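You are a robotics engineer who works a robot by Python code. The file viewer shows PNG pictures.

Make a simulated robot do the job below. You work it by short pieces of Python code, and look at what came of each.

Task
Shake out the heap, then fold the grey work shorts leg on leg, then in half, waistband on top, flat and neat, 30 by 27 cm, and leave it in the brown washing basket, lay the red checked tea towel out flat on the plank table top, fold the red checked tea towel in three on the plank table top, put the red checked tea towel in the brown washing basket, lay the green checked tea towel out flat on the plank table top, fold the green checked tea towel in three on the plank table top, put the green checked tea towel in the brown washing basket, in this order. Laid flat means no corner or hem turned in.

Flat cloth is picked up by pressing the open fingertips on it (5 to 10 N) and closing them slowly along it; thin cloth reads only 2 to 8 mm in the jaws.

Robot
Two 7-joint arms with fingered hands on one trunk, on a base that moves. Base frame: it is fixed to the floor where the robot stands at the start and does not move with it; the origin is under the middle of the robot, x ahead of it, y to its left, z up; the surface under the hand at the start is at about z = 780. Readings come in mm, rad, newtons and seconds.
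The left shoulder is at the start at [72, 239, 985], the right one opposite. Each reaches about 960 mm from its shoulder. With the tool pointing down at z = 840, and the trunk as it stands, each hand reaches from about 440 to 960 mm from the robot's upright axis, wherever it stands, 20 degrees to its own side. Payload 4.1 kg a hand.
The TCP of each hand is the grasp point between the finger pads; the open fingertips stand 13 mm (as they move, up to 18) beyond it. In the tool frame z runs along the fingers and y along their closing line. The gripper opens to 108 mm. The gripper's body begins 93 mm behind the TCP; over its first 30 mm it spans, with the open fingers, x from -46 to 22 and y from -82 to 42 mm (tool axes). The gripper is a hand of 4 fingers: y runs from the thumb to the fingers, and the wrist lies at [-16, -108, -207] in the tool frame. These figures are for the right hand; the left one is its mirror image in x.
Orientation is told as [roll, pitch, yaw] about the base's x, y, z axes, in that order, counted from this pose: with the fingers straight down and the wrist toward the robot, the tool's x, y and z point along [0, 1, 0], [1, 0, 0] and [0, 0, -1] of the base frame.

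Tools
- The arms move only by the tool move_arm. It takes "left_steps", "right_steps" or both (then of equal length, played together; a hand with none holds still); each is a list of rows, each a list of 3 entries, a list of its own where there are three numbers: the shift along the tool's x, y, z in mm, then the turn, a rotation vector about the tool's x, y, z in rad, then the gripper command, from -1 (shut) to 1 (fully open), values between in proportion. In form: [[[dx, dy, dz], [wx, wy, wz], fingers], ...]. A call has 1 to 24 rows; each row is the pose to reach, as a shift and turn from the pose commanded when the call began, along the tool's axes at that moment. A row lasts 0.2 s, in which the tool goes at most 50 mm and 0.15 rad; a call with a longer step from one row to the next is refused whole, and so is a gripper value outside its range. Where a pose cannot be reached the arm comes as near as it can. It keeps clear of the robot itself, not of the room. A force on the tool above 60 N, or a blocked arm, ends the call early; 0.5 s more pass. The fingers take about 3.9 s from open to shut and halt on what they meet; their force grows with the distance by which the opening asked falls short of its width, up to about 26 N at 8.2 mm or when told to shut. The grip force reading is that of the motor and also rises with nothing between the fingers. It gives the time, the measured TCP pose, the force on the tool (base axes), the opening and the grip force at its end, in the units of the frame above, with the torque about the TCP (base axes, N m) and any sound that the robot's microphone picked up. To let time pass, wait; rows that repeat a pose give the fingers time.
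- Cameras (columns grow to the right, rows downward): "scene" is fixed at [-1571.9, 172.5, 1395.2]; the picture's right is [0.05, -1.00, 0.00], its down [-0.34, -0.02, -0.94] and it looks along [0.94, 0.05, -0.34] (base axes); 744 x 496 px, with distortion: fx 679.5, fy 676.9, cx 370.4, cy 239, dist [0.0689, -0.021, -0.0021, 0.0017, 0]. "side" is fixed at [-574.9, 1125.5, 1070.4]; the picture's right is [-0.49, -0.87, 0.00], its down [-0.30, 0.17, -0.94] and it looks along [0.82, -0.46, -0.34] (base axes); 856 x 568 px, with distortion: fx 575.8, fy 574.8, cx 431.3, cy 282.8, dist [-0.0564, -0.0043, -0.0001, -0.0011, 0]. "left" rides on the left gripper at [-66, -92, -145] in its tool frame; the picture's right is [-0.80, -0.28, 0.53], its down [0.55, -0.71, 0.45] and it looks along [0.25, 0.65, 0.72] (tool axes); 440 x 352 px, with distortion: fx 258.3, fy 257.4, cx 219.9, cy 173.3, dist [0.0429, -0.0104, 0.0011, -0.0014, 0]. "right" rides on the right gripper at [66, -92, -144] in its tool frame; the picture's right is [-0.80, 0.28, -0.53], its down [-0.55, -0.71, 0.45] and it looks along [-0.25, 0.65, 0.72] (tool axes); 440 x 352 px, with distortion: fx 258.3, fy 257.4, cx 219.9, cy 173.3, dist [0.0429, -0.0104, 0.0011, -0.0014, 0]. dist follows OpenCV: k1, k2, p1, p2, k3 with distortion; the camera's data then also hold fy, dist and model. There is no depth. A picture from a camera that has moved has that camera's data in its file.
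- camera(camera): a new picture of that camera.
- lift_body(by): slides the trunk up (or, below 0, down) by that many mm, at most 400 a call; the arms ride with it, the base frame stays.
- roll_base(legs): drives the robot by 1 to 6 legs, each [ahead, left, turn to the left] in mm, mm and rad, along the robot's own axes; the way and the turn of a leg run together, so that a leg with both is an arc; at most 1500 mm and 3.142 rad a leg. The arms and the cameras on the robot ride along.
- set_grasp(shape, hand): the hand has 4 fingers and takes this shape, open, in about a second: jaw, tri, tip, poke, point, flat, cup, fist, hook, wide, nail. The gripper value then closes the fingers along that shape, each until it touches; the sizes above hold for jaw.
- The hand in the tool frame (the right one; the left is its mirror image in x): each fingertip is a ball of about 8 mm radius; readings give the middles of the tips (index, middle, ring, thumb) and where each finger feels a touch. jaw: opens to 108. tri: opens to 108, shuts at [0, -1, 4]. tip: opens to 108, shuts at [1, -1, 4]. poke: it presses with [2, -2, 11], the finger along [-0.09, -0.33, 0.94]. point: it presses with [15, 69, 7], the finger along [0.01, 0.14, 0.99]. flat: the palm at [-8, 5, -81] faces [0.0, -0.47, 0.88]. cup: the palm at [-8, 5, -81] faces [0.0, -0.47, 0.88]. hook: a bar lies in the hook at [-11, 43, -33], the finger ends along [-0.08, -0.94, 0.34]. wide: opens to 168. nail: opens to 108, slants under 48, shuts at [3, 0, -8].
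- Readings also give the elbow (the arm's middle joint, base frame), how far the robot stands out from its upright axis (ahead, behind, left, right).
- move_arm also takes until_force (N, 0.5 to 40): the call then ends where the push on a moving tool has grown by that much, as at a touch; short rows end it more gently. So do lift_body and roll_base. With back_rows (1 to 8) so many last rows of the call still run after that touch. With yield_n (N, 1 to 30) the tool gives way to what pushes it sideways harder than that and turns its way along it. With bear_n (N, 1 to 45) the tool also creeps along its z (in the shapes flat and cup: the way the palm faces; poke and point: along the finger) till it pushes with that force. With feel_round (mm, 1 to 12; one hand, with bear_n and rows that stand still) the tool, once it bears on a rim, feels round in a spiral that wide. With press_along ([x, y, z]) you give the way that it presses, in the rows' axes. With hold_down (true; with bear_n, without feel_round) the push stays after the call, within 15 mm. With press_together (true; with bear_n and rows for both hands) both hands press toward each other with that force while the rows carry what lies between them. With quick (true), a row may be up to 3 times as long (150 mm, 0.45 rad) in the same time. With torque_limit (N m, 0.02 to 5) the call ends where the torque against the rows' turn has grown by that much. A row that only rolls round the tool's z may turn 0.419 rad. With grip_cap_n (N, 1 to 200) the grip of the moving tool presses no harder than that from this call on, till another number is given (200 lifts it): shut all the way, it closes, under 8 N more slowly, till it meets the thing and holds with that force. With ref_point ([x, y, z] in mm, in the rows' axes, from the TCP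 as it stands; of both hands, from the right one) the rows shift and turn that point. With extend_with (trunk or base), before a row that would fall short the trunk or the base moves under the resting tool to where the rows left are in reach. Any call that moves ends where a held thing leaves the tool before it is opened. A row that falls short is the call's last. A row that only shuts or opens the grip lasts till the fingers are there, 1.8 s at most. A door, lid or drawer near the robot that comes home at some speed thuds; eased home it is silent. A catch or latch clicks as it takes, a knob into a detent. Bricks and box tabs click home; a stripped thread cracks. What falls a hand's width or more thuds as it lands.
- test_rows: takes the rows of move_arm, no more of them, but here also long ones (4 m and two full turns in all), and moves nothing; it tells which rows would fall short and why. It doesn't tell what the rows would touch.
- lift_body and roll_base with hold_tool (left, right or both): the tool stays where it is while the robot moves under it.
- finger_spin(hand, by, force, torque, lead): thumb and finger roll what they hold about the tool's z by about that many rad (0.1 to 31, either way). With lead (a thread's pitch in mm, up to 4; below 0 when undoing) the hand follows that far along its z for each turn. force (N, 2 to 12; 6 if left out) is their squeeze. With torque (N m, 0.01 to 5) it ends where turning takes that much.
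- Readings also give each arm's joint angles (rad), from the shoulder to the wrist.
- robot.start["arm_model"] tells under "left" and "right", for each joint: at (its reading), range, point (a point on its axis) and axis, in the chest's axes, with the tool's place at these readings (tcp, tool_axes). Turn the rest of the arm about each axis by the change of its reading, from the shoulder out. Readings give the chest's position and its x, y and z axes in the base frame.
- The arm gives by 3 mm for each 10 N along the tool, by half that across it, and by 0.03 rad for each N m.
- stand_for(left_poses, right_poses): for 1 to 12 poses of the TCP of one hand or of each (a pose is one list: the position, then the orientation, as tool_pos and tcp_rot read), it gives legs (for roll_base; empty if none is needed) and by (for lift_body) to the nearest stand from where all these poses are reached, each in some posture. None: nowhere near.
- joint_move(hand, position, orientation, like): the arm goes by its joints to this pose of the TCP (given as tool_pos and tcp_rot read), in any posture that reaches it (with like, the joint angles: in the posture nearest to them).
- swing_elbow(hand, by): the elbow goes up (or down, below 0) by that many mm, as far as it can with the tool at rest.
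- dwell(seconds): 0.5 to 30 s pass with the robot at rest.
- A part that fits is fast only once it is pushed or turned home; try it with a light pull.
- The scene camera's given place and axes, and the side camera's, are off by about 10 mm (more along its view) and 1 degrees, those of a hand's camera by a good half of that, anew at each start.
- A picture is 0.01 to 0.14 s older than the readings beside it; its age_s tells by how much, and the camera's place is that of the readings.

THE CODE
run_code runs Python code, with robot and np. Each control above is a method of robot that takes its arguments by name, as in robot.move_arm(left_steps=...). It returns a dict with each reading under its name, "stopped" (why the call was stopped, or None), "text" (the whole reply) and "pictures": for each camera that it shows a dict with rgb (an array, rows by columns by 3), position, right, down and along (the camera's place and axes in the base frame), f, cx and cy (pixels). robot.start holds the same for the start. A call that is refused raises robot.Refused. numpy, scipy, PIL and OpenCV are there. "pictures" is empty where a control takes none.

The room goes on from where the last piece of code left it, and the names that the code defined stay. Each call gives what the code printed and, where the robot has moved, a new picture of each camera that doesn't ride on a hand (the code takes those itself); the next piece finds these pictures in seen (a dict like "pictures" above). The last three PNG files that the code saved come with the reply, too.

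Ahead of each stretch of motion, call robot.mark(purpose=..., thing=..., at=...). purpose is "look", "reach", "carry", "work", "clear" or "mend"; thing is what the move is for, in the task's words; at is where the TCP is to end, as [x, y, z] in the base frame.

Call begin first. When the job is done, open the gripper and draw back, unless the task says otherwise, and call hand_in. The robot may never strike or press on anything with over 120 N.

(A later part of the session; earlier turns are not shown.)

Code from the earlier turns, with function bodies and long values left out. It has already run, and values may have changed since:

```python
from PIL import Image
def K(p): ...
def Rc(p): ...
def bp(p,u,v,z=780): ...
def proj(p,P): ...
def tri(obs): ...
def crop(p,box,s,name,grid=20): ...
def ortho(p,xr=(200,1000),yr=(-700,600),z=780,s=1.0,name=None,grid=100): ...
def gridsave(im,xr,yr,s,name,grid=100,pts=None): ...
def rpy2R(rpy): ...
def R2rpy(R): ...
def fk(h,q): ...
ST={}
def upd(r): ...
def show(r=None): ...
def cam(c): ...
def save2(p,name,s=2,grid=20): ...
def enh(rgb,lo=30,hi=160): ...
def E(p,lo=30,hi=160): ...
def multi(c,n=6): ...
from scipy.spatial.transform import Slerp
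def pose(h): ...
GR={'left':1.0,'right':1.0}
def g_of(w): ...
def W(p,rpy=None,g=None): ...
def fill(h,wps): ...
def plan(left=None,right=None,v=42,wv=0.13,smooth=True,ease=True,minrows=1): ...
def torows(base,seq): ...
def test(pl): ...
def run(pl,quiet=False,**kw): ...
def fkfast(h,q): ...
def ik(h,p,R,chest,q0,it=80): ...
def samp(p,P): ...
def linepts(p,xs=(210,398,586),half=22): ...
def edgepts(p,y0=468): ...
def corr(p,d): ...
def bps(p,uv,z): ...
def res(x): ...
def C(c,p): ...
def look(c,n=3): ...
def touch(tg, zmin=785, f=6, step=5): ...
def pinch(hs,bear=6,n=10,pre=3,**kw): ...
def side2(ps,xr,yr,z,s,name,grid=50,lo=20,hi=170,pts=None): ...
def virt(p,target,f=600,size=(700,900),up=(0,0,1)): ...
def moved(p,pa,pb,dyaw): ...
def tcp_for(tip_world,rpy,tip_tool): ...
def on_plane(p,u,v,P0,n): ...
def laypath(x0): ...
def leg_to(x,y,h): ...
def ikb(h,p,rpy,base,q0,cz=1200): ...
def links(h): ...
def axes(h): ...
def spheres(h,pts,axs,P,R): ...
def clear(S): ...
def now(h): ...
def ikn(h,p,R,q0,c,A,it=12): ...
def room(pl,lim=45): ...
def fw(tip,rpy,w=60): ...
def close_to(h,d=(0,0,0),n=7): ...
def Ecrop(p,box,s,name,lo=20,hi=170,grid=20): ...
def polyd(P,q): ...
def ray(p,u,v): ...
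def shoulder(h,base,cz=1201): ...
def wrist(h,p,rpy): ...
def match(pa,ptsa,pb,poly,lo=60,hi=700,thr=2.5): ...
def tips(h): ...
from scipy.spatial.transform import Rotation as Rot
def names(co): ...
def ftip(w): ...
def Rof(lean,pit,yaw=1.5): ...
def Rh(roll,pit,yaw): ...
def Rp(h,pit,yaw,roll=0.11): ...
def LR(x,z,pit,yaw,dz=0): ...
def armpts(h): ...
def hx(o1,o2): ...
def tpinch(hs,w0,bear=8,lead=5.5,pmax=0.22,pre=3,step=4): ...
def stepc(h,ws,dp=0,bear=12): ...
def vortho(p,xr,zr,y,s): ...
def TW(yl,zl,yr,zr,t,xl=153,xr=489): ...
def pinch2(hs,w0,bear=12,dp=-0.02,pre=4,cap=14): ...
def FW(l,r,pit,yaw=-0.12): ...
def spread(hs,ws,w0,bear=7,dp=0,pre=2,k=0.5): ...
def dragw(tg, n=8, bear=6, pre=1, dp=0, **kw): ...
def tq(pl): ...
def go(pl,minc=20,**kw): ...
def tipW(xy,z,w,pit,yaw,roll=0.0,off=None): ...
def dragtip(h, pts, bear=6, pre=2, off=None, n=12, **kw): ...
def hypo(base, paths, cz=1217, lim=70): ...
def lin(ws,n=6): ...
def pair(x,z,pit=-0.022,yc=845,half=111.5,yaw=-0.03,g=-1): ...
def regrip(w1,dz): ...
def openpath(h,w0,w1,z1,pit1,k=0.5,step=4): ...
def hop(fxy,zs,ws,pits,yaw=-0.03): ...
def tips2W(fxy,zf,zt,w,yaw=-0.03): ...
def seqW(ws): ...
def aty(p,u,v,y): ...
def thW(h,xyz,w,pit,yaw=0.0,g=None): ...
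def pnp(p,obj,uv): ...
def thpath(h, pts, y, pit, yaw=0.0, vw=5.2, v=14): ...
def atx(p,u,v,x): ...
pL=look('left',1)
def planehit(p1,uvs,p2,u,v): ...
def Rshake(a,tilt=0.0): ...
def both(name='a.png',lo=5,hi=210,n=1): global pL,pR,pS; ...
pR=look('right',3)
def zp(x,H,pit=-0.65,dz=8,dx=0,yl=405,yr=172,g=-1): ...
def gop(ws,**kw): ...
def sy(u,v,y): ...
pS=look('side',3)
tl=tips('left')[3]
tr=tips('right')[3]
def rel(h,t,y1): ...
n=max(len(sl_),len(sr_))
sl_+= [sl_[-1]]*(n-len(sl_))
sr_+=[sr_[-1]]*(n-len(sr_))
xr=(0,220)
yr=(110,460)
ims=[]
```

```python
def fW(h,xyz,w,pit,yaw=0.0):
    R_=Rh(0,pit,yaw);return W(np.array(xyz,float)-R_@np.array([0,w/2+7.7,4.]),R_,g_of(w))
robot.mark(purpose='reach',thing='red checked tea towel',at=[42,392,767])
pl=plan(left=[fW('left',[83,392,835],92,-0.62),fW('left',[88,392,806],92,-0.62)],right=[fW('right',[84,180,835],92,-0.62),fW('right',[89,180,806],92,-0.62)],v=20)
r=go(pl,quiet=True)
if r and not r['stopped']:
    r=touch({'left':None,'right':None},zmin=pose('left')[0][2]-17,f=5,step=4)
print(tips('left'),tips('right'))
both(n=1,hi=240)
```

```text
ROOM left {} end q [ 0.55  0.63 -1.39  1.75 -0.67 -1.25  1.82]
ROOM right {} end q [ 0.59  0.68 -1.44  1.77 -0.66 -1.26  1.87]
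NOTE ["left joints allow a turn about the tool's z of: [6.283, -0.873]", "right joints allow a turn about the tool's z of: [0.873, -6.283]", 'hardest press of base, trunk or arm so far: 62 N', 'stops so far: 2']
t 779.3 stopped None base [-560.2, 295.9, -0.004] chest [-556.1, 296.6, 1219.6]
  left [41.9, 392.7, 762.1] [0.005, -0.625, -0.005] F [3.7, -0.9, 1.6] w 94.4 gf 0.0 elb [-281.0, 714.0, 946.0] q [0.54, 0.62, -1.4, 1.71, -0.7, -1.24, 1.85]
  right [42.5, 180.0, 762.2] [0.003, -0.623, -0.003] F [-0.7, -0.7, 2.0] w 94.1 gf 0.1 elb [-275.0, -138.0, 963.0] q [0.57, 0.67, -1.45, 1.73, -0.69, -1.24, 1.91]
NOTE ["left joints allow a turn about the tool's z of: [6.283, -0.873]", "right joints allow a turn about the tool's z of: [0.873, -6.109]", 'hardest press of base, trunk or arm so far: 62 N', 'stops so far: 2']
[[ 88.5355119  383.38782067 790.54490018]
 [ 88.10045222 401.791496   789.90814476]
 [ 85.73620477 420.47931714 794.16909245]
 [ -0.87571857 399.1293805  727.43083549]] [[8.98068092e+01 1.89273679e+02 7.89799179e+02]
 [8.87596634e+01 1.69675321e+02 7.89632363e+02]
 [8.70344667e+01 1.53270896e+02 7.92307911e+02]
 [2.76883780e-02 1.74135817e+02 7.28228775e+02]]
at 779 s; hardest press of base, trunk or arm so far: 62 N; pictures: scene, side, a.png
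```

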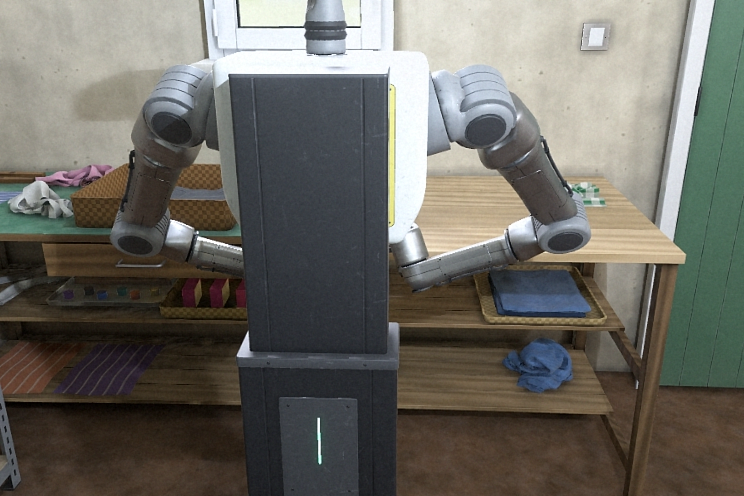

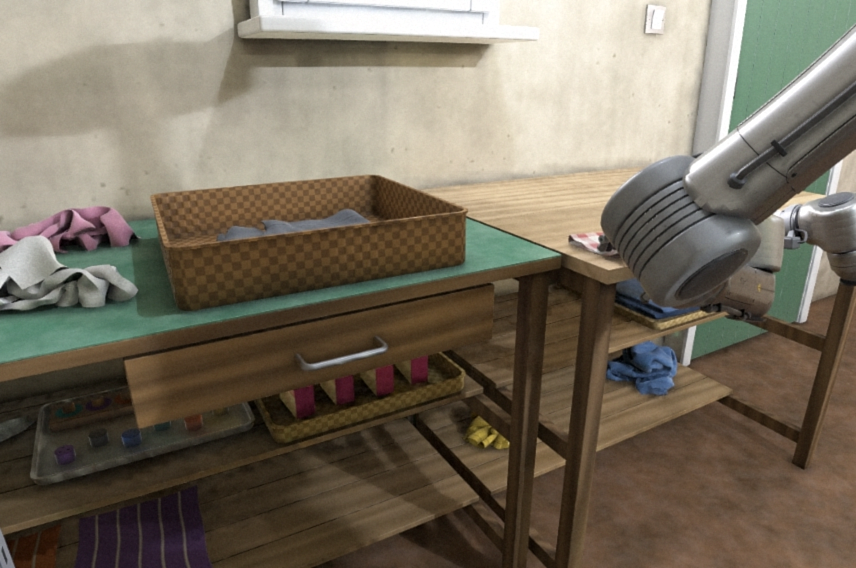

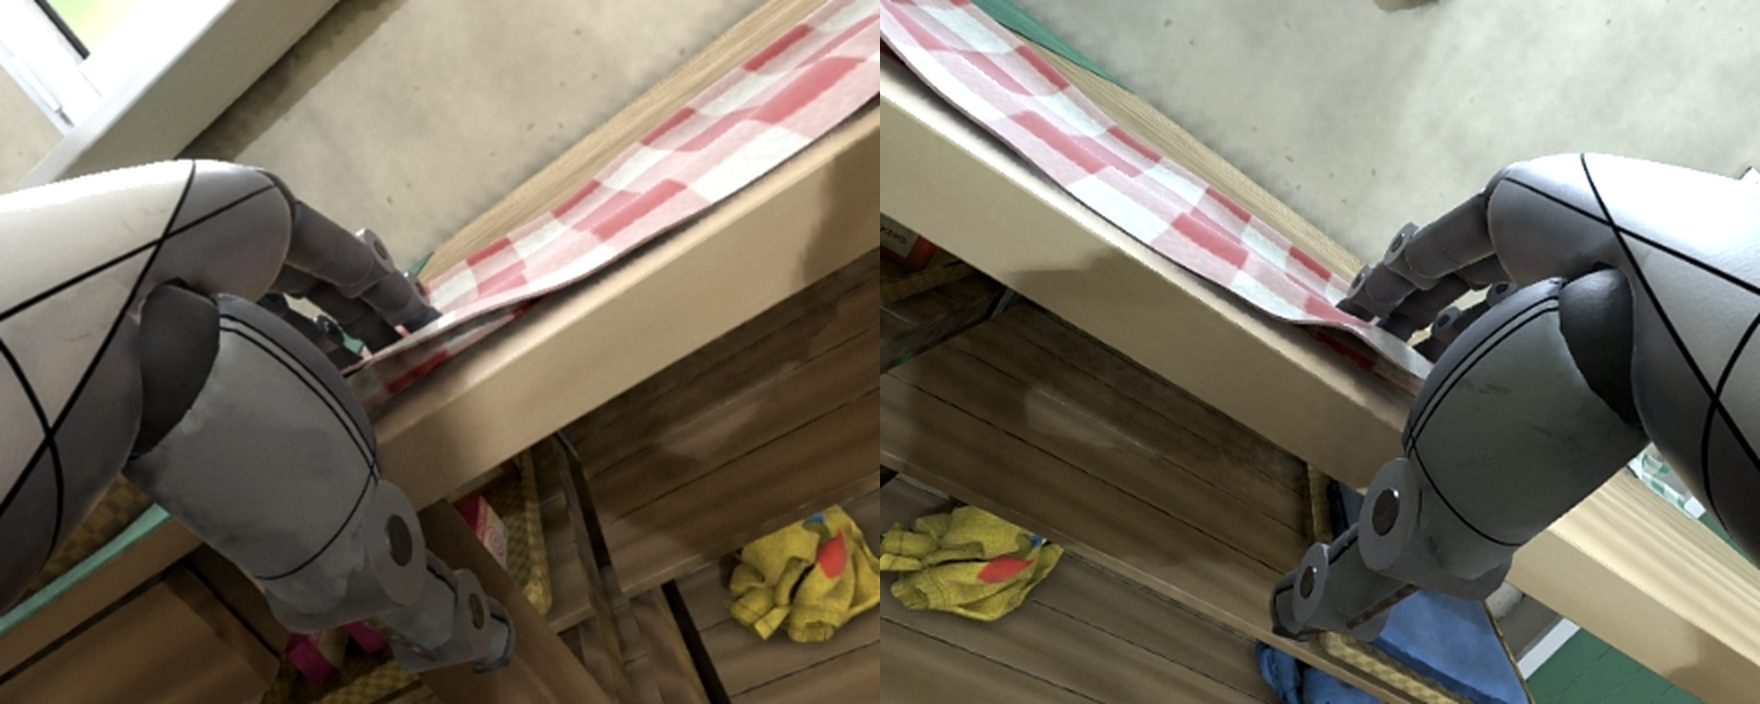

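```python
robot.mark(purpose='reach',thing='red checked tea towel',at=[15,392,770])
def fpath(h,pts,n,y=None,sm=True):
    # pts: (x,z,w,pit) of the fingertips' middle; n rows
    p,R=pose(h);w0=(GR[h]+1)*54;t=p+R@np.array([0,w0/2+7.7,4.]);e=ST[h+'_tcp_rot'];y=t[1] if y is None else y
    P=np.array([[t[0],t[2],w0,e[1]]]+[[a,t[2] if b is None else b,c,d] for a,b,c,d in pts],float);L=np.linspace(0,1,len(P));seq=[]
    for i in range(n):
        f=(i+1)/n;f=f*f*(3-2*f)*0.5+f*0.5 if sm else f;q=[np.interp(f,L,P[:,k]) for k in range(4)]
        seq.append(fW(h,[q[0],y,q[1]],q[2],q[3]))
    return seq
pl={h:fpath(h,[(31,None,92,-0.88)],9) for h in ('left','right')}
for h in pl:
    p,R=pose(h);pl[h]=[(p,R,GR[h])]*2+pl[h]
dn=(pose('left')[1].T@np.array([0,0,-1.])).round(3).tolist()
r=go(pl,bear_n=5,press_along=dn)
print(tips('left'),tips('right'))
both(n=1,hi=240)
```

```text
ROOM left {'table': (35, 'palm', 0)} end q [ 0.44  0.58 -1.48  1.59 -1.09 -1.35  2.06]
ROOM right {'table': (34, 'palm', 0)} end q [ 0.47  0.63 -1.52  1.61 -1.07 -1.37  2.1 ]
t 782.0 stopped None base [-560.1, 295.9, -0.004] chest [-556.9, 296.6, 1219.6]
  left [-5.8, 392.3, 750.6] [-0.004, -0.881, 0.01] F [6.8, -0.5, 4.7] w 93.3 gf 0.0 elb [-320.0, 706.0, 917.0] q [0.43, 0.57, -1.46, 1.59, -1.1, -1.35, 2.05]
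  right [-5.4, 179.3, 749.6] [-0.003, -0.887, 0.0] F [1.9, 1.5, 6.6] w 94.0 gf 0.1 elb [-315.0, -130.0, 931.0] q [0.46, 0.63, -1.5, 1.6, -1.09, -1.36, 2.1]
NOTE ["left joints allow a turn about the tool's z of: [5.585, -1.047]", "right joints allow a turn about the tool's z of: [1.047, -5.411]", 'hardest press of base, trunk or arm so far: 62 N', 'stops so far: 2']
[[ 32.18365957 383.56266625 789.99036182]
 [ 31.77876703 401.95818996 789.13551136]
 [ 28.26506129 420.64303807 792.52819805]
 [-38.45077431 398.1613412  706.18579488]] [[ 32.02583765 188.58795817 789.14769916]
 [ 32.95818284 169.68744322 790.0649053 ]
 [ 28.75530433 151.39922555 791.16804026]
 [-37.54696298 173.29162701 705.75023119]]
at 782 s; hardest press of base, trunk or arm so far: 62 N; pictures: scene, side, a.png
```

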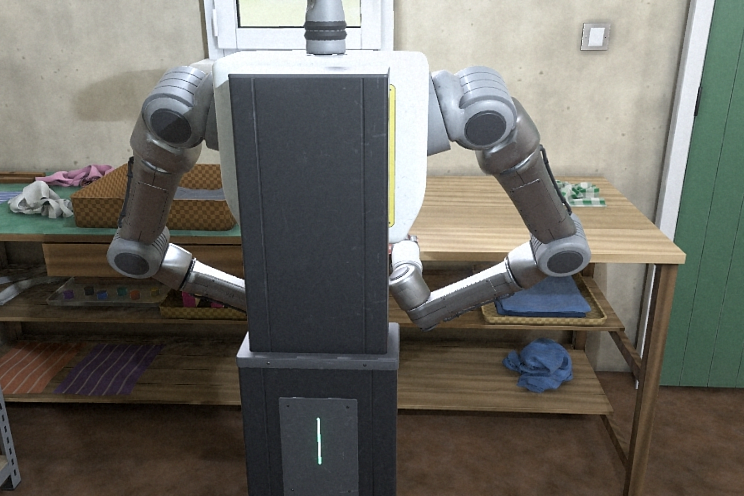

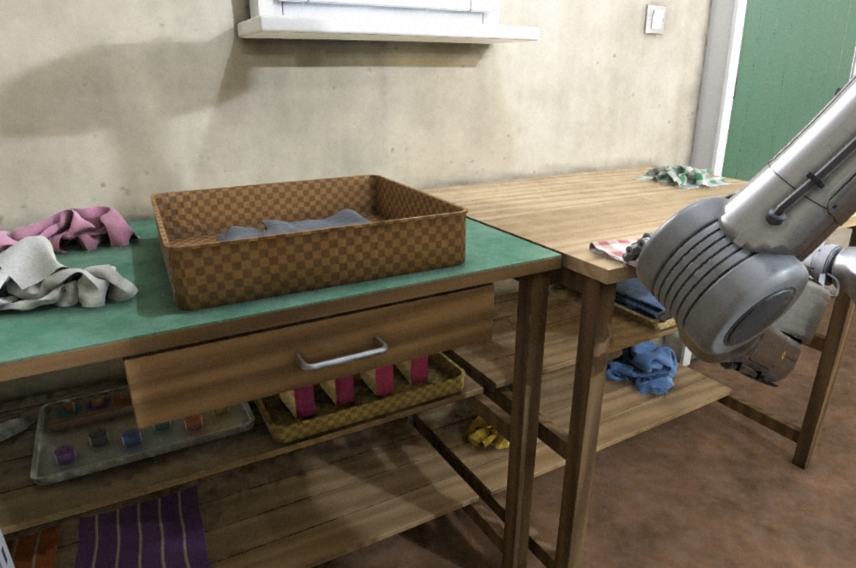

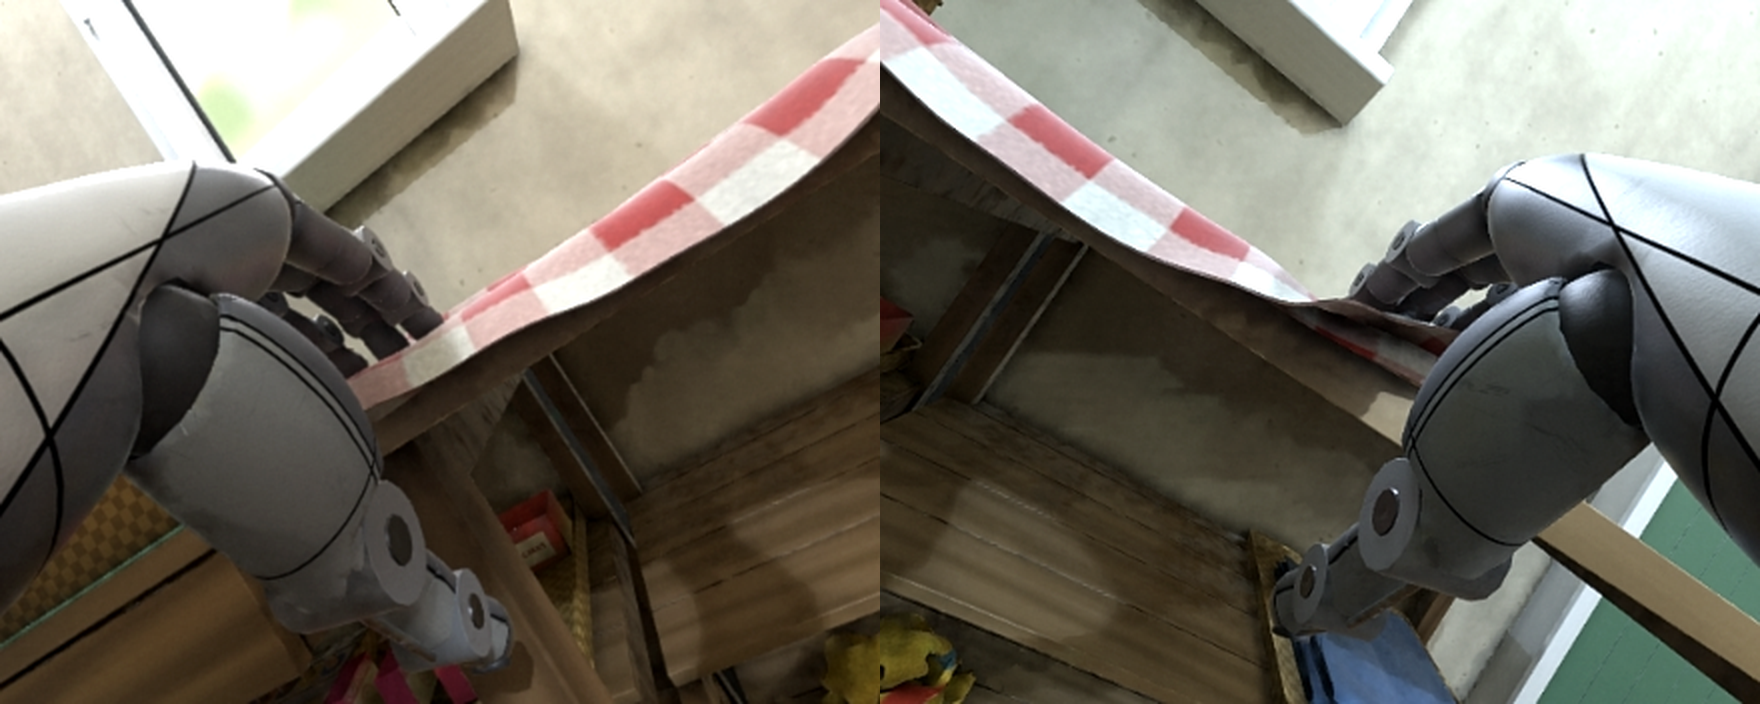

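```python
def fseq(h,pts,vw=4.6,v=8):
    p,R=pose(h);w0=(GR[h]+1)*54;t=p+R@np.array([0,w0/2+7.7,4.]);e=ST[h+'_tcp_rot']
    P=np.array([[t[0],t[2],w0,e[1]]]+[[a,t[2]+b,c,d] for a,b,c,d in pts],float);d=np.diff(P,axis=0)
    Tt=np.r_[0,np.cumsum(np.maximum(np.abs(d[:,2])/vw,0.5))];N=int(np.ceil(Tt[-1]))
    return [fW(h,[q[0],t[1],q[1]],q[2],q[3]) for q in ([np.interp(s,Tt,P[:,k]) for k in range(4)] for s in np.linspace(0,Tt[-1],N+1)[1:])]
pl={'left':fseq('left',[(29,0,70,-1.02),(29,0,44,-1.15),(28,1,32,-1.15),(22,12,18,-1.15),(21,22,10,-1.15)]),
    'right':fseq('right',[(26,0,70,-1.02),(26,0,44,-1.15),(26,1,32,-1.15),(22,12,18,-1.15),(21,22,10,-1.15)])}
for p,R,g in pl['left']: print((p+R@np.array([0,-((g+1)*27+8.3),3])).round(0),end=' ')
r=go(pl)
print(tips('left'),tips('right'))
both(n=1,hi=220)
```

```text
[-33. 393. 708.] [-29. 393. 710.] [-24. 393. 712.] [-20. 393. 715.] [-16. 393. 717.] [-12. 393. 720.] [ -8. 393. 723.] [ -5. 393. 726.] [ -1. 393. 730.] [  2. 393. 733.] [  4. 393. 737.] [  6. 393. 742.] [  7. 393. 746.] [  7. 393. 753.] [  7. 393. 761.] [  7. 393. 769.] [  8. 393. 778.] [  9. 393. 788.] ROOM left {} end q [ 0.47  0.57 -1.46  1.5  -1.31 -1.44  2.16]
ROOM right {} end q [ 0.5   0.61 -1.5   1.52 -1.29 -1.46  2.19]
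t 786.1 stopped None base [-560.2, 295.9, -0.004] chest [-555.9, 296.7, 1219.7]
  left [12.0, 392.7, 799.8] [-0.004, -1.141, 0.0] F [2.7, -0.2, -0.4] w 13.3 gf 12.4 elb [-305.0, 702.0, 923.0] q [0.47, 0.57, -1.46, 1.51, -1.31, -1.44, 2.15]
  right [12.9, 179.6, 798.8] [0.0, -1.136, 0.002] F [1.4, 3.1, -1.8] w 13.1 gf 11.2 elb [-301.0, -125.0, 935.0] q [0.49, 0.62, -1.5, 1.53, -1.28, -1.46, 2.18]
NOTE ["left joints allow a turn about the tool's z of: [5.061, -1.92]", "right joints allow a turn about the tool's z of: [2.094, -5.061]", 'hardest press of base, trunk or arm so far: 62 N', 'stops so far: 2']
[[ 19.6955268  384.98606164 808.26309767]
 [ 20.72483925 401.38313044 808.67132604]
 [ 17.12758311 419.3981864  809.77019228]
 [  8.30233796 392.59280082 787.41429034]] [[ 21.0608445  187.71633791 806.91022047]
 [ 22.45081441 169.91908225 809.58896546]
 [ 18.04398084 152.61023398 806.91060978]
 [  9.08884646 179.59237768 785.13379897]]
at 787 s; hardest press of base, trunk or arm so far: 62 N; pictures: scene, side, a.png
```

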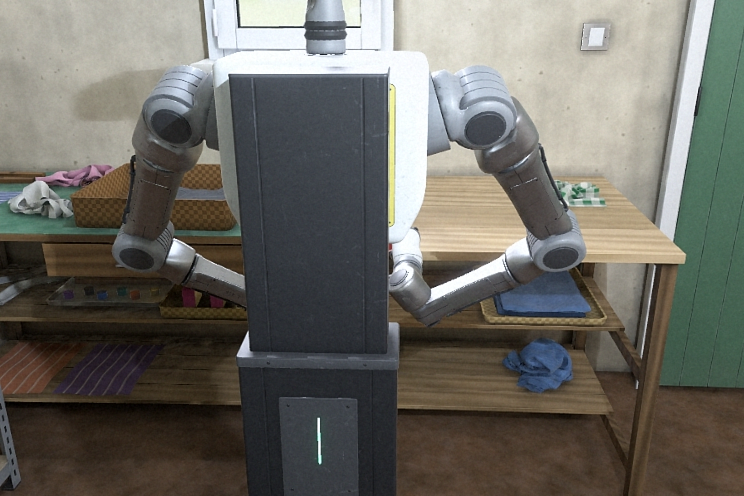

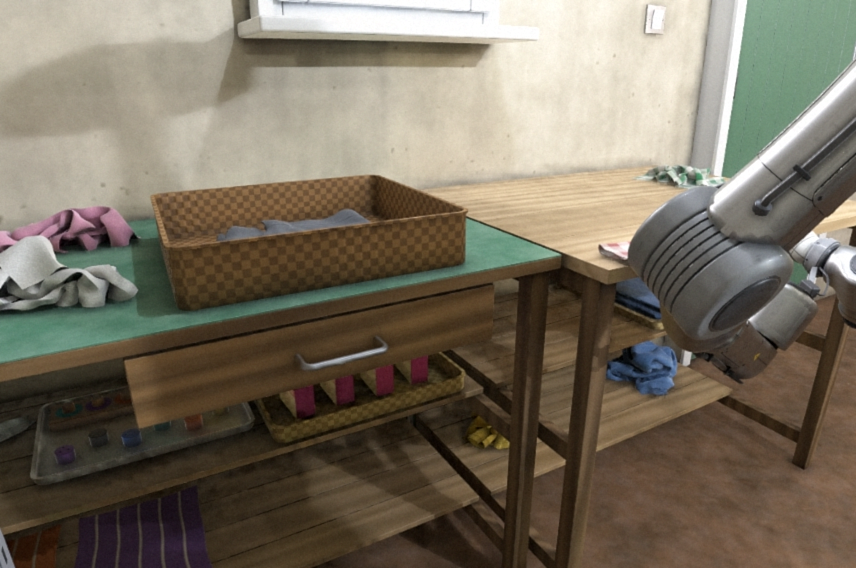

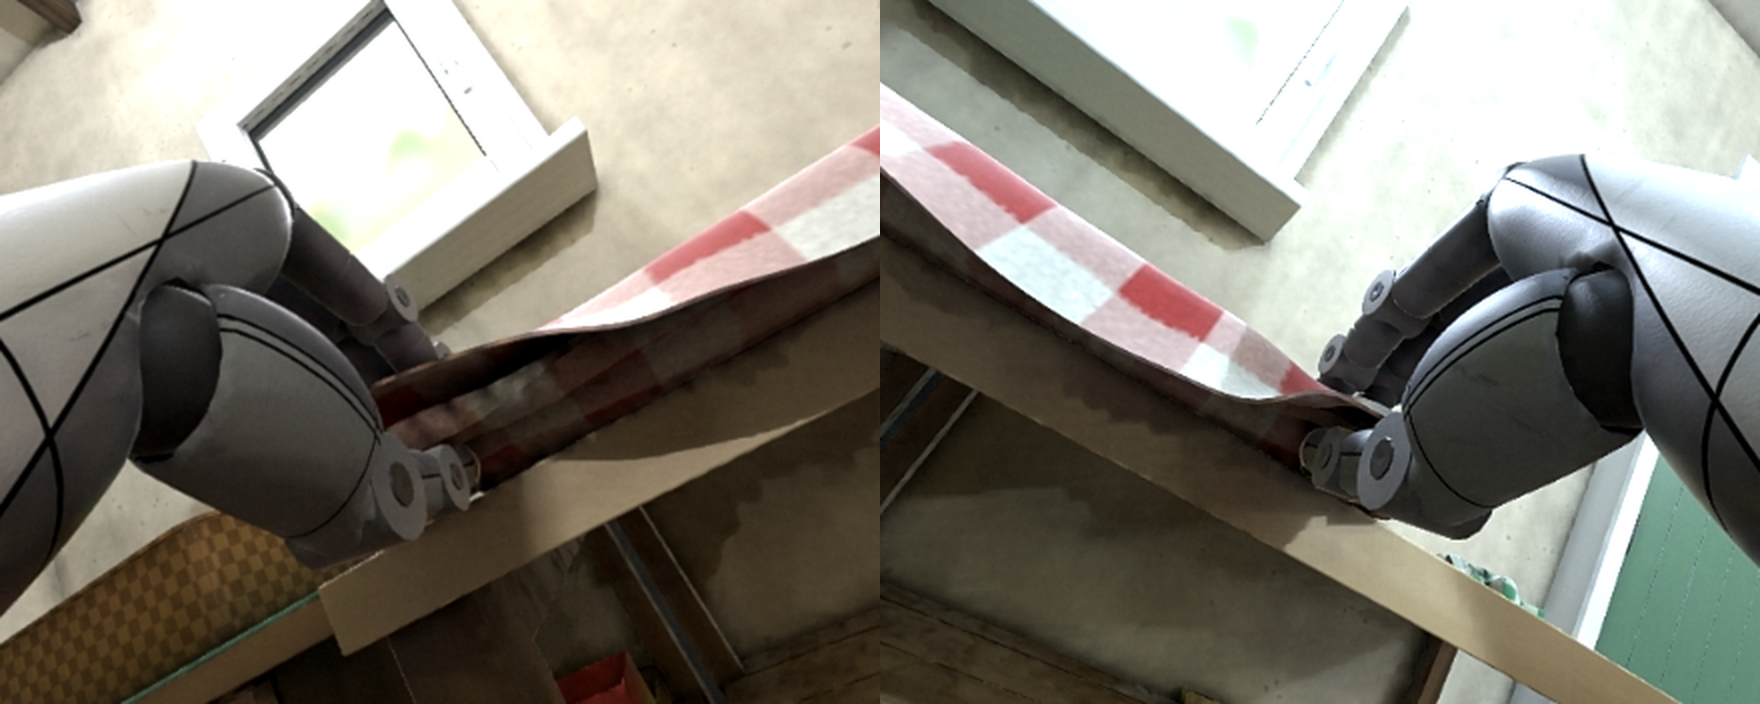

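```python
robot.mark(purpose='carry',thing='red checked tea towel',at=[70,392,960])
r=run({h:[(pose(h)[0],pose(h)[1],-1.0)]*2 for h in ('left','right')},quiet=True,grip_cap_n=14)
print(ST['left_grip_width'],ST['right_grip_width'],ST['left_grip_force'],ST['right_grip_force'])
def zq(x,z,pit,yl=393,yr=179,g=-1): return W([x,yl,z],[0,pit,0],g),W([x,yr,z],[0,pit,0],g)
r=gop([zq(20,822,-1.02),zq(38,860,-0.85),zq(60,915,-0.65),zq(70,965,-0.5)],v=18,wv=0.08)
both(n=1,hi=220);Ecrop(pS,(565,120,765,280),6,'b.png',5,250)
```

```text
NOTE ["left joints allow a turn about the tool's z of: [5.061, -1.92]", "right joints allow a turn about the tool's z of: [2.094, -5.061]", 'hardest press of base, trunk or arm so far: 62 N', 'stops so far: 2']
3.6 5.7 14.4 14.1
ROOM left {} end q [ 0.76  0.7  -1.14  2.15 -0.16 -1.51  1.43]
ROOM right {} end q [ 0.8   0.78 -1.19  2.17 -0.13 -1.48  1.5 ]
t 791.4 stopped None base [-560.1, 295.9, -0.004] chest [-554.8, 296.6, 1219.8]
  left [69.6, 393.1, 965.0] [0.004, -0.504, -0.002] F [0.1, -1.6, 1.8] w 3.5 gf 13.6 elb [-213.0, 727.0, 1021.0] q [0.77, 0.7, -1.15, 2.16, -0.17, -1.53, 1.44]
  right [70.7, 178.8, 965.5] [0.0, -0.506, 0.005] F [-0.5, 2.4, -0.9] w 1.8 gf 14.0 elb [-214.0, -161.0, 1049.0] q [0.81, 0.8, -1.21, 2.19, -0.14, -1.48, 1.52]
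NOTE ["left joints allow a turn about the tool's z of: [1.92, -0.698]", "right joints allow a turn about the tool's z of: [0.698, -1.92]", 'hardest press of base, trunk or arm so far: 62 N', 'stops so far: 2']
at 792 s; hardest press of base, trunk or arm so far: 62 N; pictures: scene, side, a.png, b.png
```

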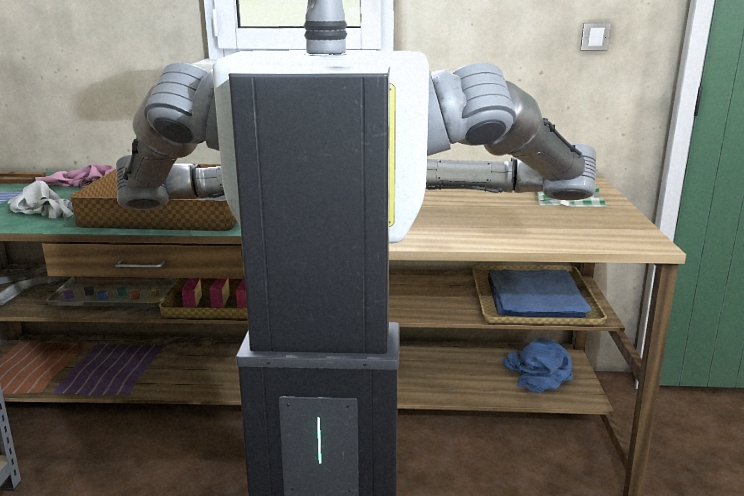

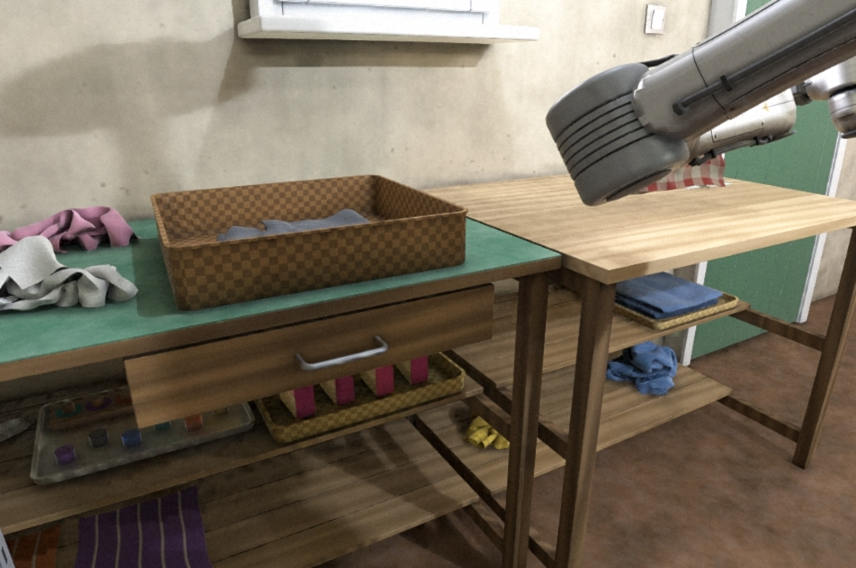

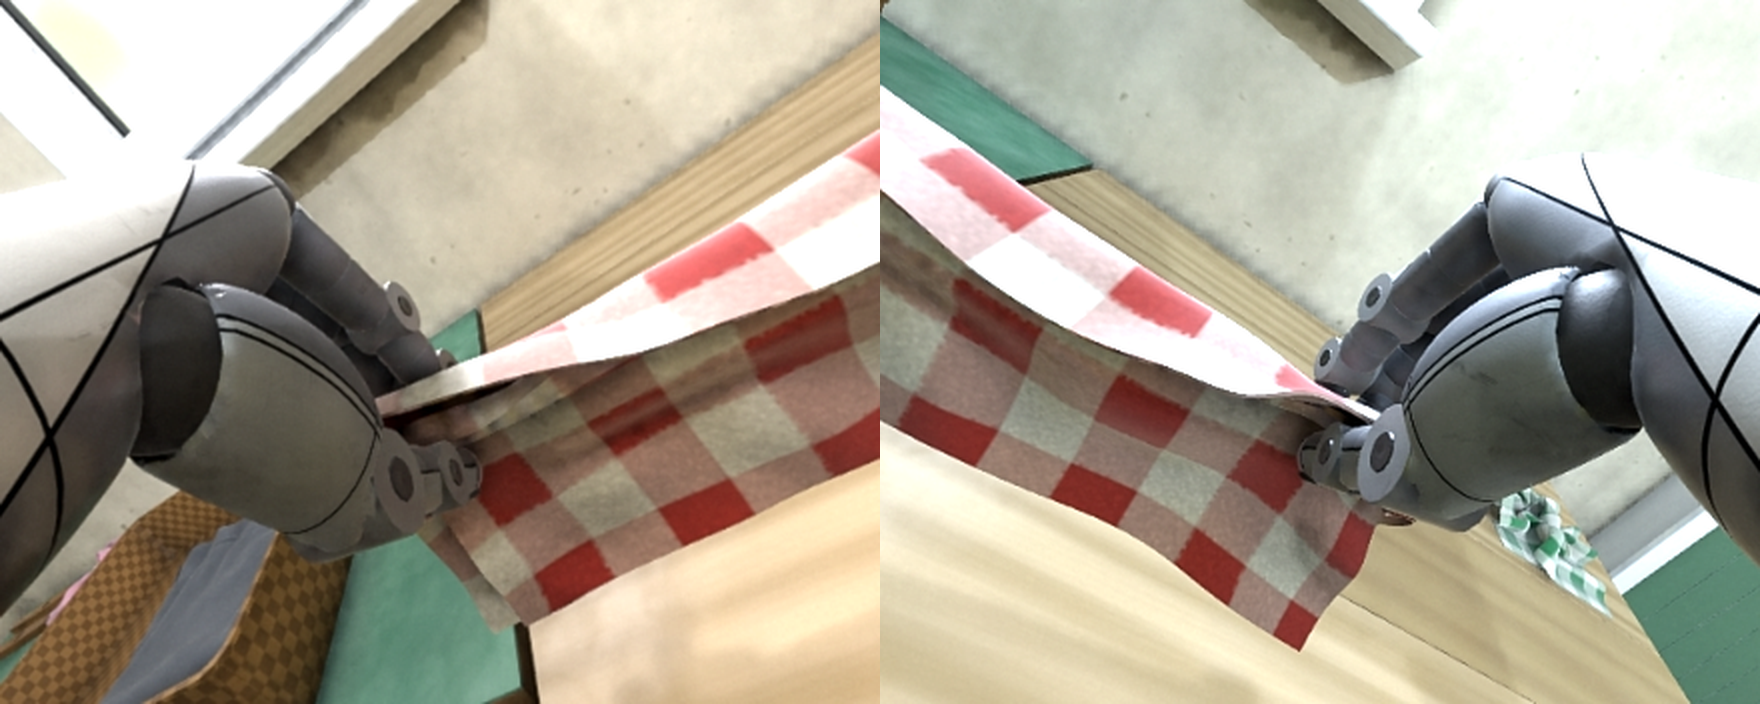

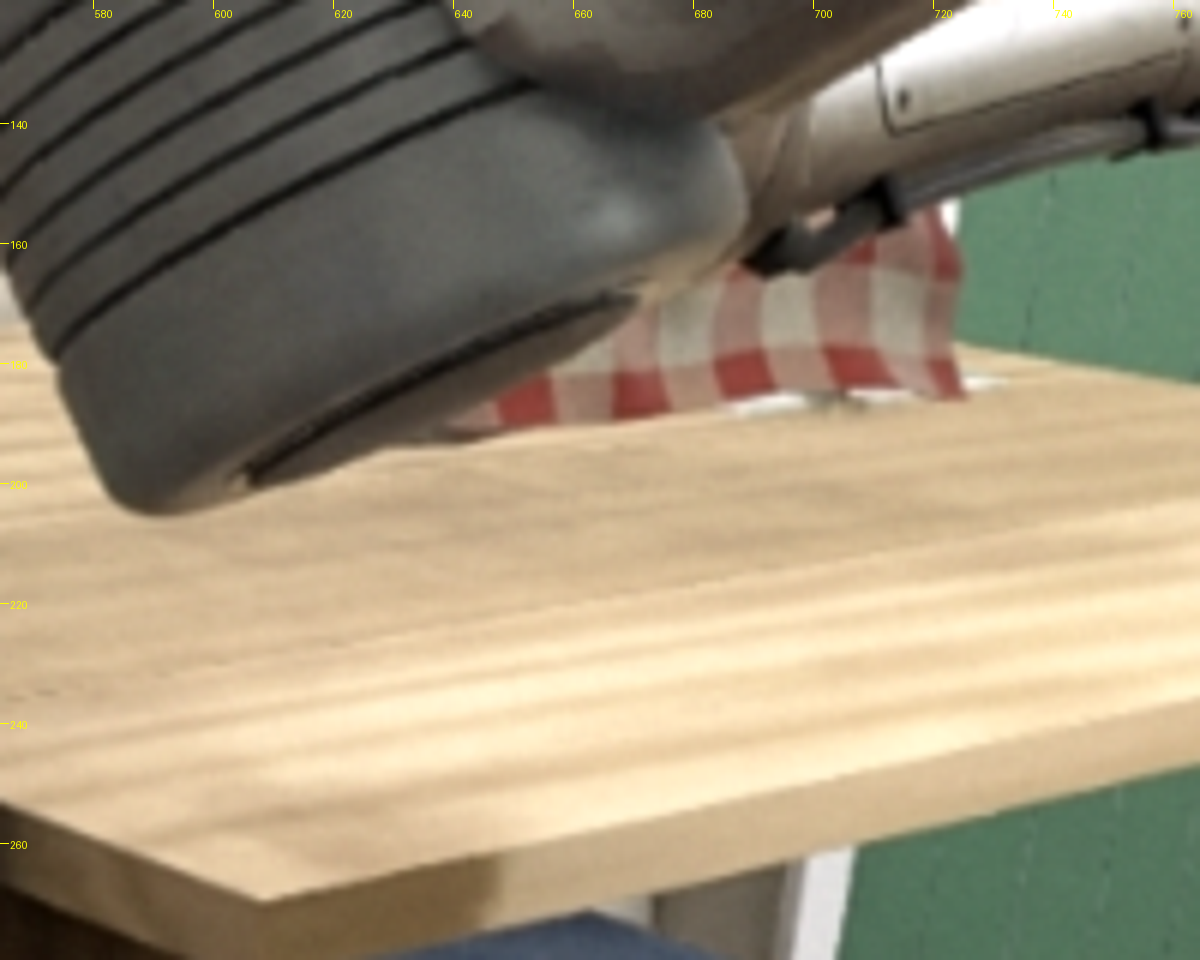

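```python
print(leg_to(-298,620,0.15))
```

```text
[285.3, 304.4, 0.154]
at 792 s; hardest press of base, trunk or arm so far: 62 N; pictures: none, as the robot has not moved
```

```python
for xt,pit in [(405,-0.3),(405,-0.4),(405,-0.5),(285,-0.1),(285,0.0)]:
    ws=[pair(330,995,-0.5,704,107,0.15),pair(450,960,pit,842,107),pair(xt+45,880,pit,842,107),pair(xt,828,pit,842,107)]
    print(xt,pit)
    paths={}
    for k,h in enumerate(('left','right')):
        s=[]
        for a,b in zip(ws[:-1],ws[1:]):
            sl=Slerp([0,1],Rot.from_matrix([a[k][1],b[k][1]]))
            s+=[(a[k][0]+(b[k][0]-a[k][0])*f,sl(f).as_matrix()) for f in np.linspace(0,1,5)]
        paths[h]=s
    hypo((-298,620,0.15),paths,lim=50)
```

```text
405 -0.3
(-298, 620, 0.15) left {'bk_near': (17, 'wrist', 14)} elbow y 1097.0 1143.0 q [ 0.7   0.82 -1.05  1.61  0.18 -0.74  1.15]
(-298, 620, 0.15) right {'bk_near': (12, 'fore', 14), 'bk_right': (25, 'fore', 14)} elbow y 223.0 407.0 q [ 0.92  0.32 -1.3   1.48  0.02 -1.43  1.64]
405 -0.4
(-298, 620, 0.15) left {'bk_near': (-6, 'wrist', 14)} elbow y 1097.0 1147.0 q [ 0.64  0.8  -1.02  1.59 -0.01 -0.67  1.25]
(-298, 620, 0.15) right {'bk_near': (-9, 'fore', 14), 'bk_right': (6, 'fore', 14)} elbow y 223.0 405.0 q [ 0.9   0.32 -1.34  1.47 -0.11 -1.43  1.7 ]
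405 -0.5
(-298, 620, 0.15) left {'bk_near': (-31, 'fore', 14), 'bk_left': (41, 'fore', 14)} elbow y 1097.0 1149.0 q [ 0.57  0.78 -0.97  1.56 -0.22 -0.6   1.36]
(-298, 620, 0.15) right {'bk_near': (-31, 'fore', 14), 'bk_right': (-14, 'fore', 14)} elbow y 223.0 403.0 q [ 0.88  0.31 -1.37  1.45 -0.23 -1.43  1.75]
285 -0.1
(-298, 620, 0.15) left {'bk_near': (42, 'palm', 14)} elbow y 1097.0 1180.0 q [ 0.62  1.   -1.06  1.99  0.34 -0.98  1.14]
(-298, 620, 0.15) right {'bk_near': (37, 'palm', 14)} elbow y 223.0 414.0 q [ 0.87  0.34 -1.31  1.81  0.17 -1.71  1.68]
285 0.0
(-298, 620, 0.15) left {} elbow y 1097.0 1177.0 q [ 0.68  1.   -1.07  1.97  0.5  -1.04  1.08]
(-298, 620, 0.15) right {'bk_near': (46, 'palm', 14)} elbow y 223.0 420.0 q [ 0.89  0.34 -1.27  1.8   0.29 -1.7   1.66]
at 792 s; hardest press of base, trunk or arm so far: 62 N; pictures: none, as the robot has not moved
```

```python
robot.mark(purpose='carry',thing='red checked tea towel',at=[326,810,1000])
r=gop([zq(72,1000,-0.42)],v=18,quiet=True)
upd(robot.roll_base(legs=[leg_to(-298,620,0.15)]));show()
both(n=1,hi=220);Ecrop(pS,(130,60,560,320),3,'b.png',5,220)
```

```text
ROOM left {} end q [ 0.84  0.71 -1.07  2.2   0.03 -1.6   1.39]
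ROOM right {} end q [ 0.89  0.81 -1.14  2.23  0.07 -1.55  1.47]
NOTE ["left joints allow a turn about the tool's z of: [5.585, -0.524]", "right joints allow a turn about the tool's z of: [0.524, -1.571]", 'hardest press of base, trunk or arm so far: 62 N', 'stops so far: 2']
t 796.5 stopped None base [-305.2, 622.6, 0.151] chest [-297.8, 622.0, 1218.7]
  left [307.2, 811.6, 1000.4] [-0.004, -0.415, 0.152] F [-0.3, -1.6, 1.8] w 3.5 gf 13.8 elb [-4.0, 1096.0, 1042.0] q [0.84, 0.7, -1.06, 2.21, 0.04, -1.61, 1.37]
  right [339.1, 600.0, 999.8] [-0.003, -0.417, 0.148] F [-1.0, 0.4, -0.7] w 2.0 gf 14.2 elb [127.0, 228.0, 1076.0] q [0.89, 0.81, -1.14, 2.24, 0.08, -1.57, 1.47]
at 797 s; hardest press of base, trunk or arm so far: 62 N; pictures: scene, side, a.png, b.png
```

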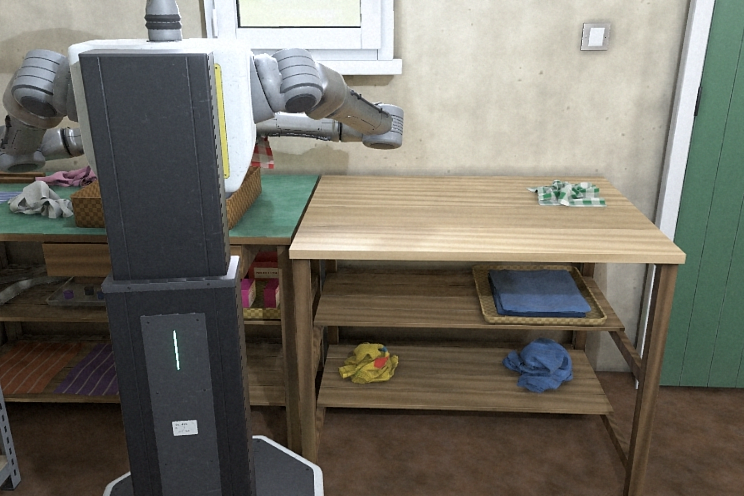

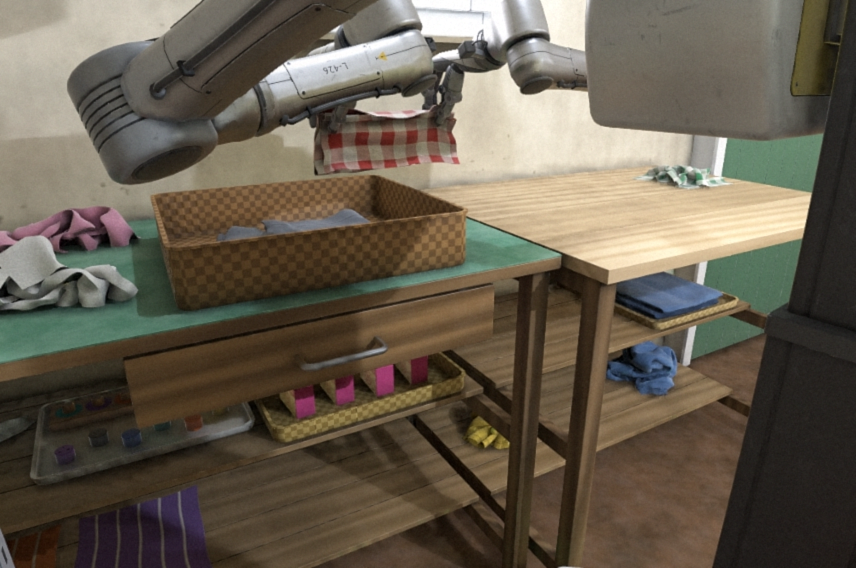

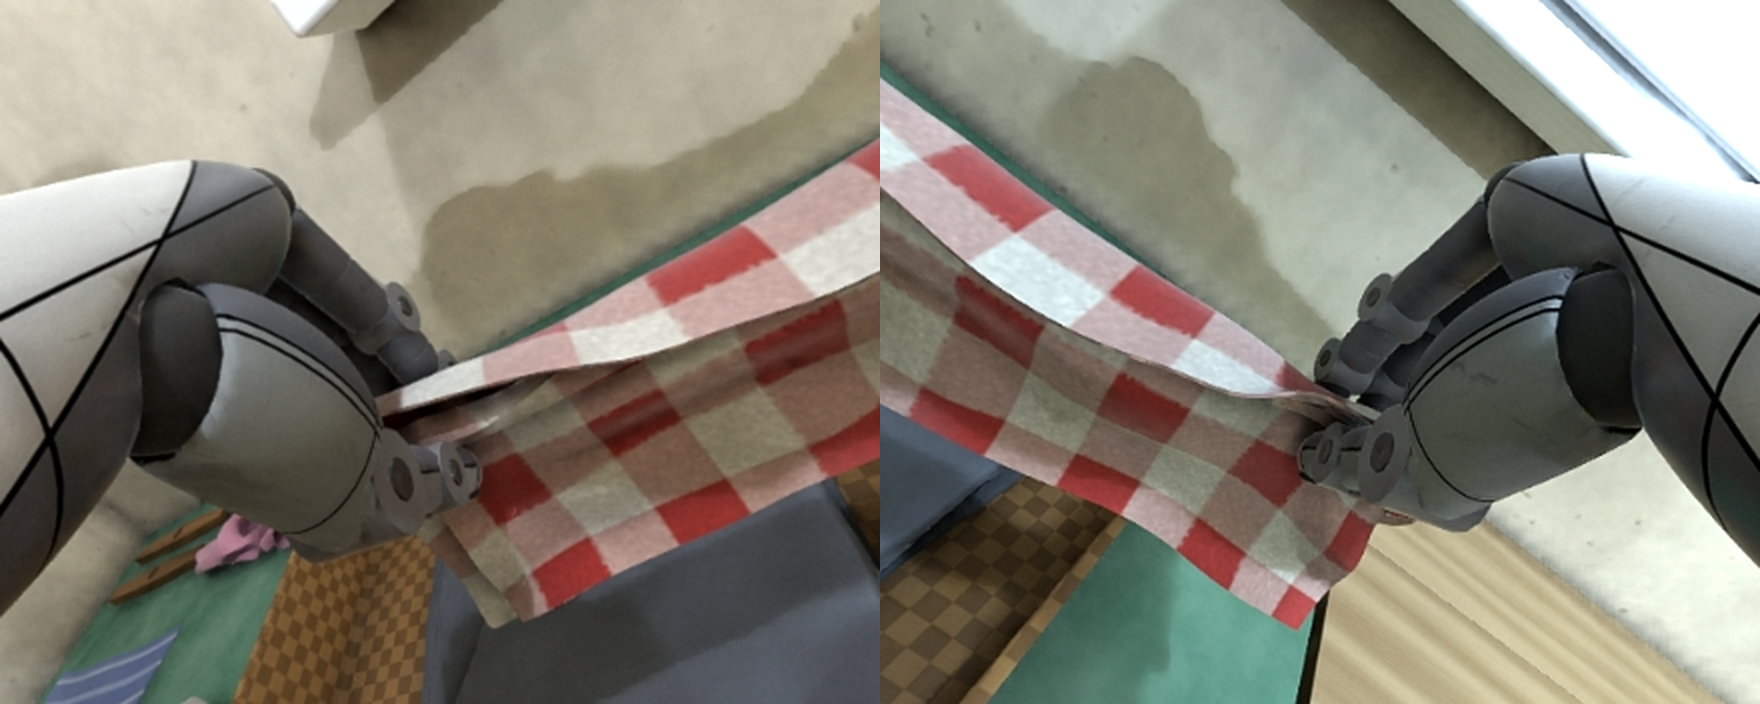

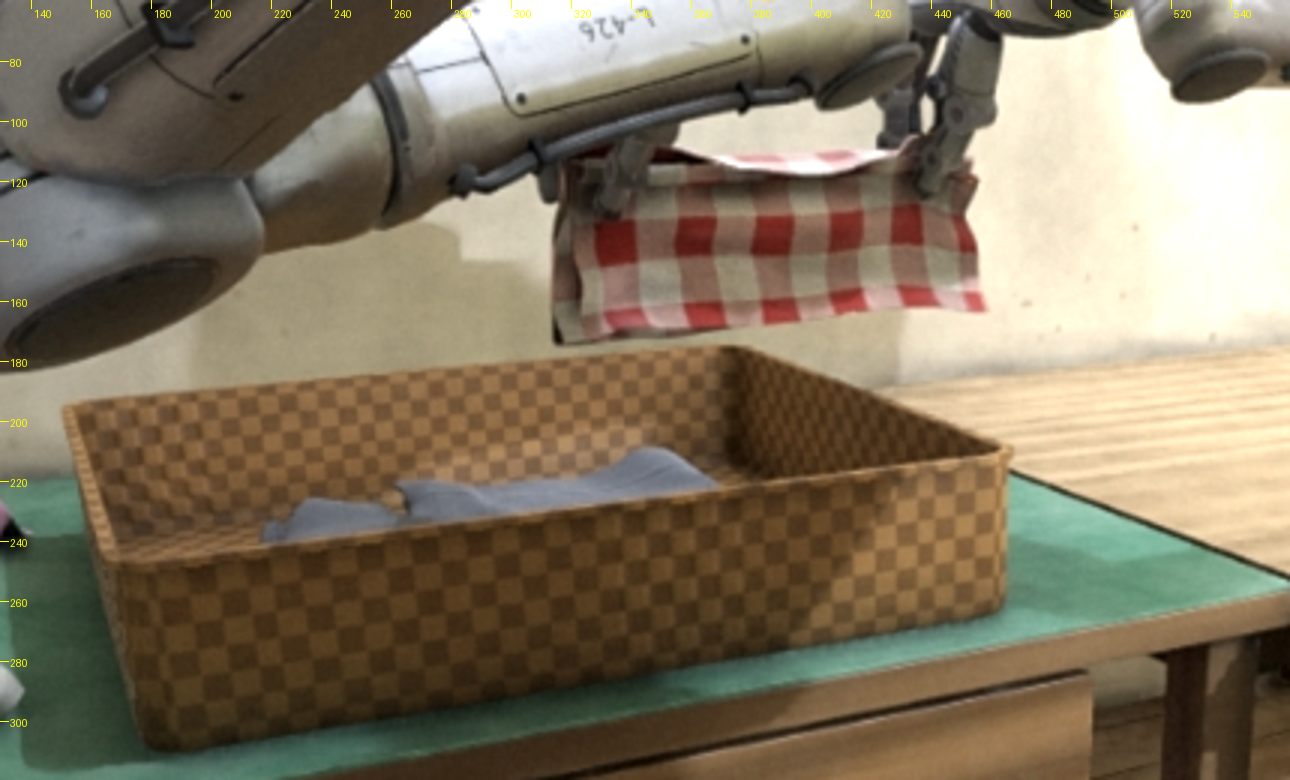

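```python
robot.mark(purpose='carry',thing='red checked tea towel',at=[365,952,828])
ws=[pair(385,990,-0.36,790,107,0.04),pair(438,955,-0.3,845,107),pair(440,905,-0.28,845,107)]
r=gop(ws,v=24,wv=0.08)
both(n=1,hi=220);Ecrop(pS,(130,100,480,300),4,'b.png',5,200)
```

```text
ROOM left {} end q [ 0.85  0.83 -1.01  1.61  0.41 -0.83  1.02]
ROOM right {} end q [ 1.05  0.35 -1.22  1.49  0.17 -1.46  1.55]
t 800.5 stopped None base [-305.3, 622.5, 0.151] chest [-297.0, 623.5, 1218.7]
  left [443.2, 951.9, 905.1] [0.002, -0.284, -0.03] F [0.6, -2.3, 1.1] w 3.5 gf 13.5 elb [-22.0, 1133.0, 1070.0] q [0.84, 0.83, -1.0, 1.63, 0.39, -0.85, 1.02]
  right [437.1, 738.0, 904.7] [-0.003, -0.283, -0.026] F [-0.3, 0.5, -1.3] w 2.0 gf 13.7 elb [162.0, 404.0, 1054.0] q [1.05, 0.36, -1.22, 1.51, 0.16, -1.47, 1.55]
NOTE ["left joints allow a turn about the tool's z of: [0.698, -0.698]", "right joints allow a turn about the tool's z of: [0.873, -1.396]", 'hardest press of base, trunk or arm so far: 62 N', 'stops so far: 2']
at 801 s; hardest press of base, trunk or arm so far: 62 N; pictures: scene, side, a.png, b.png
```

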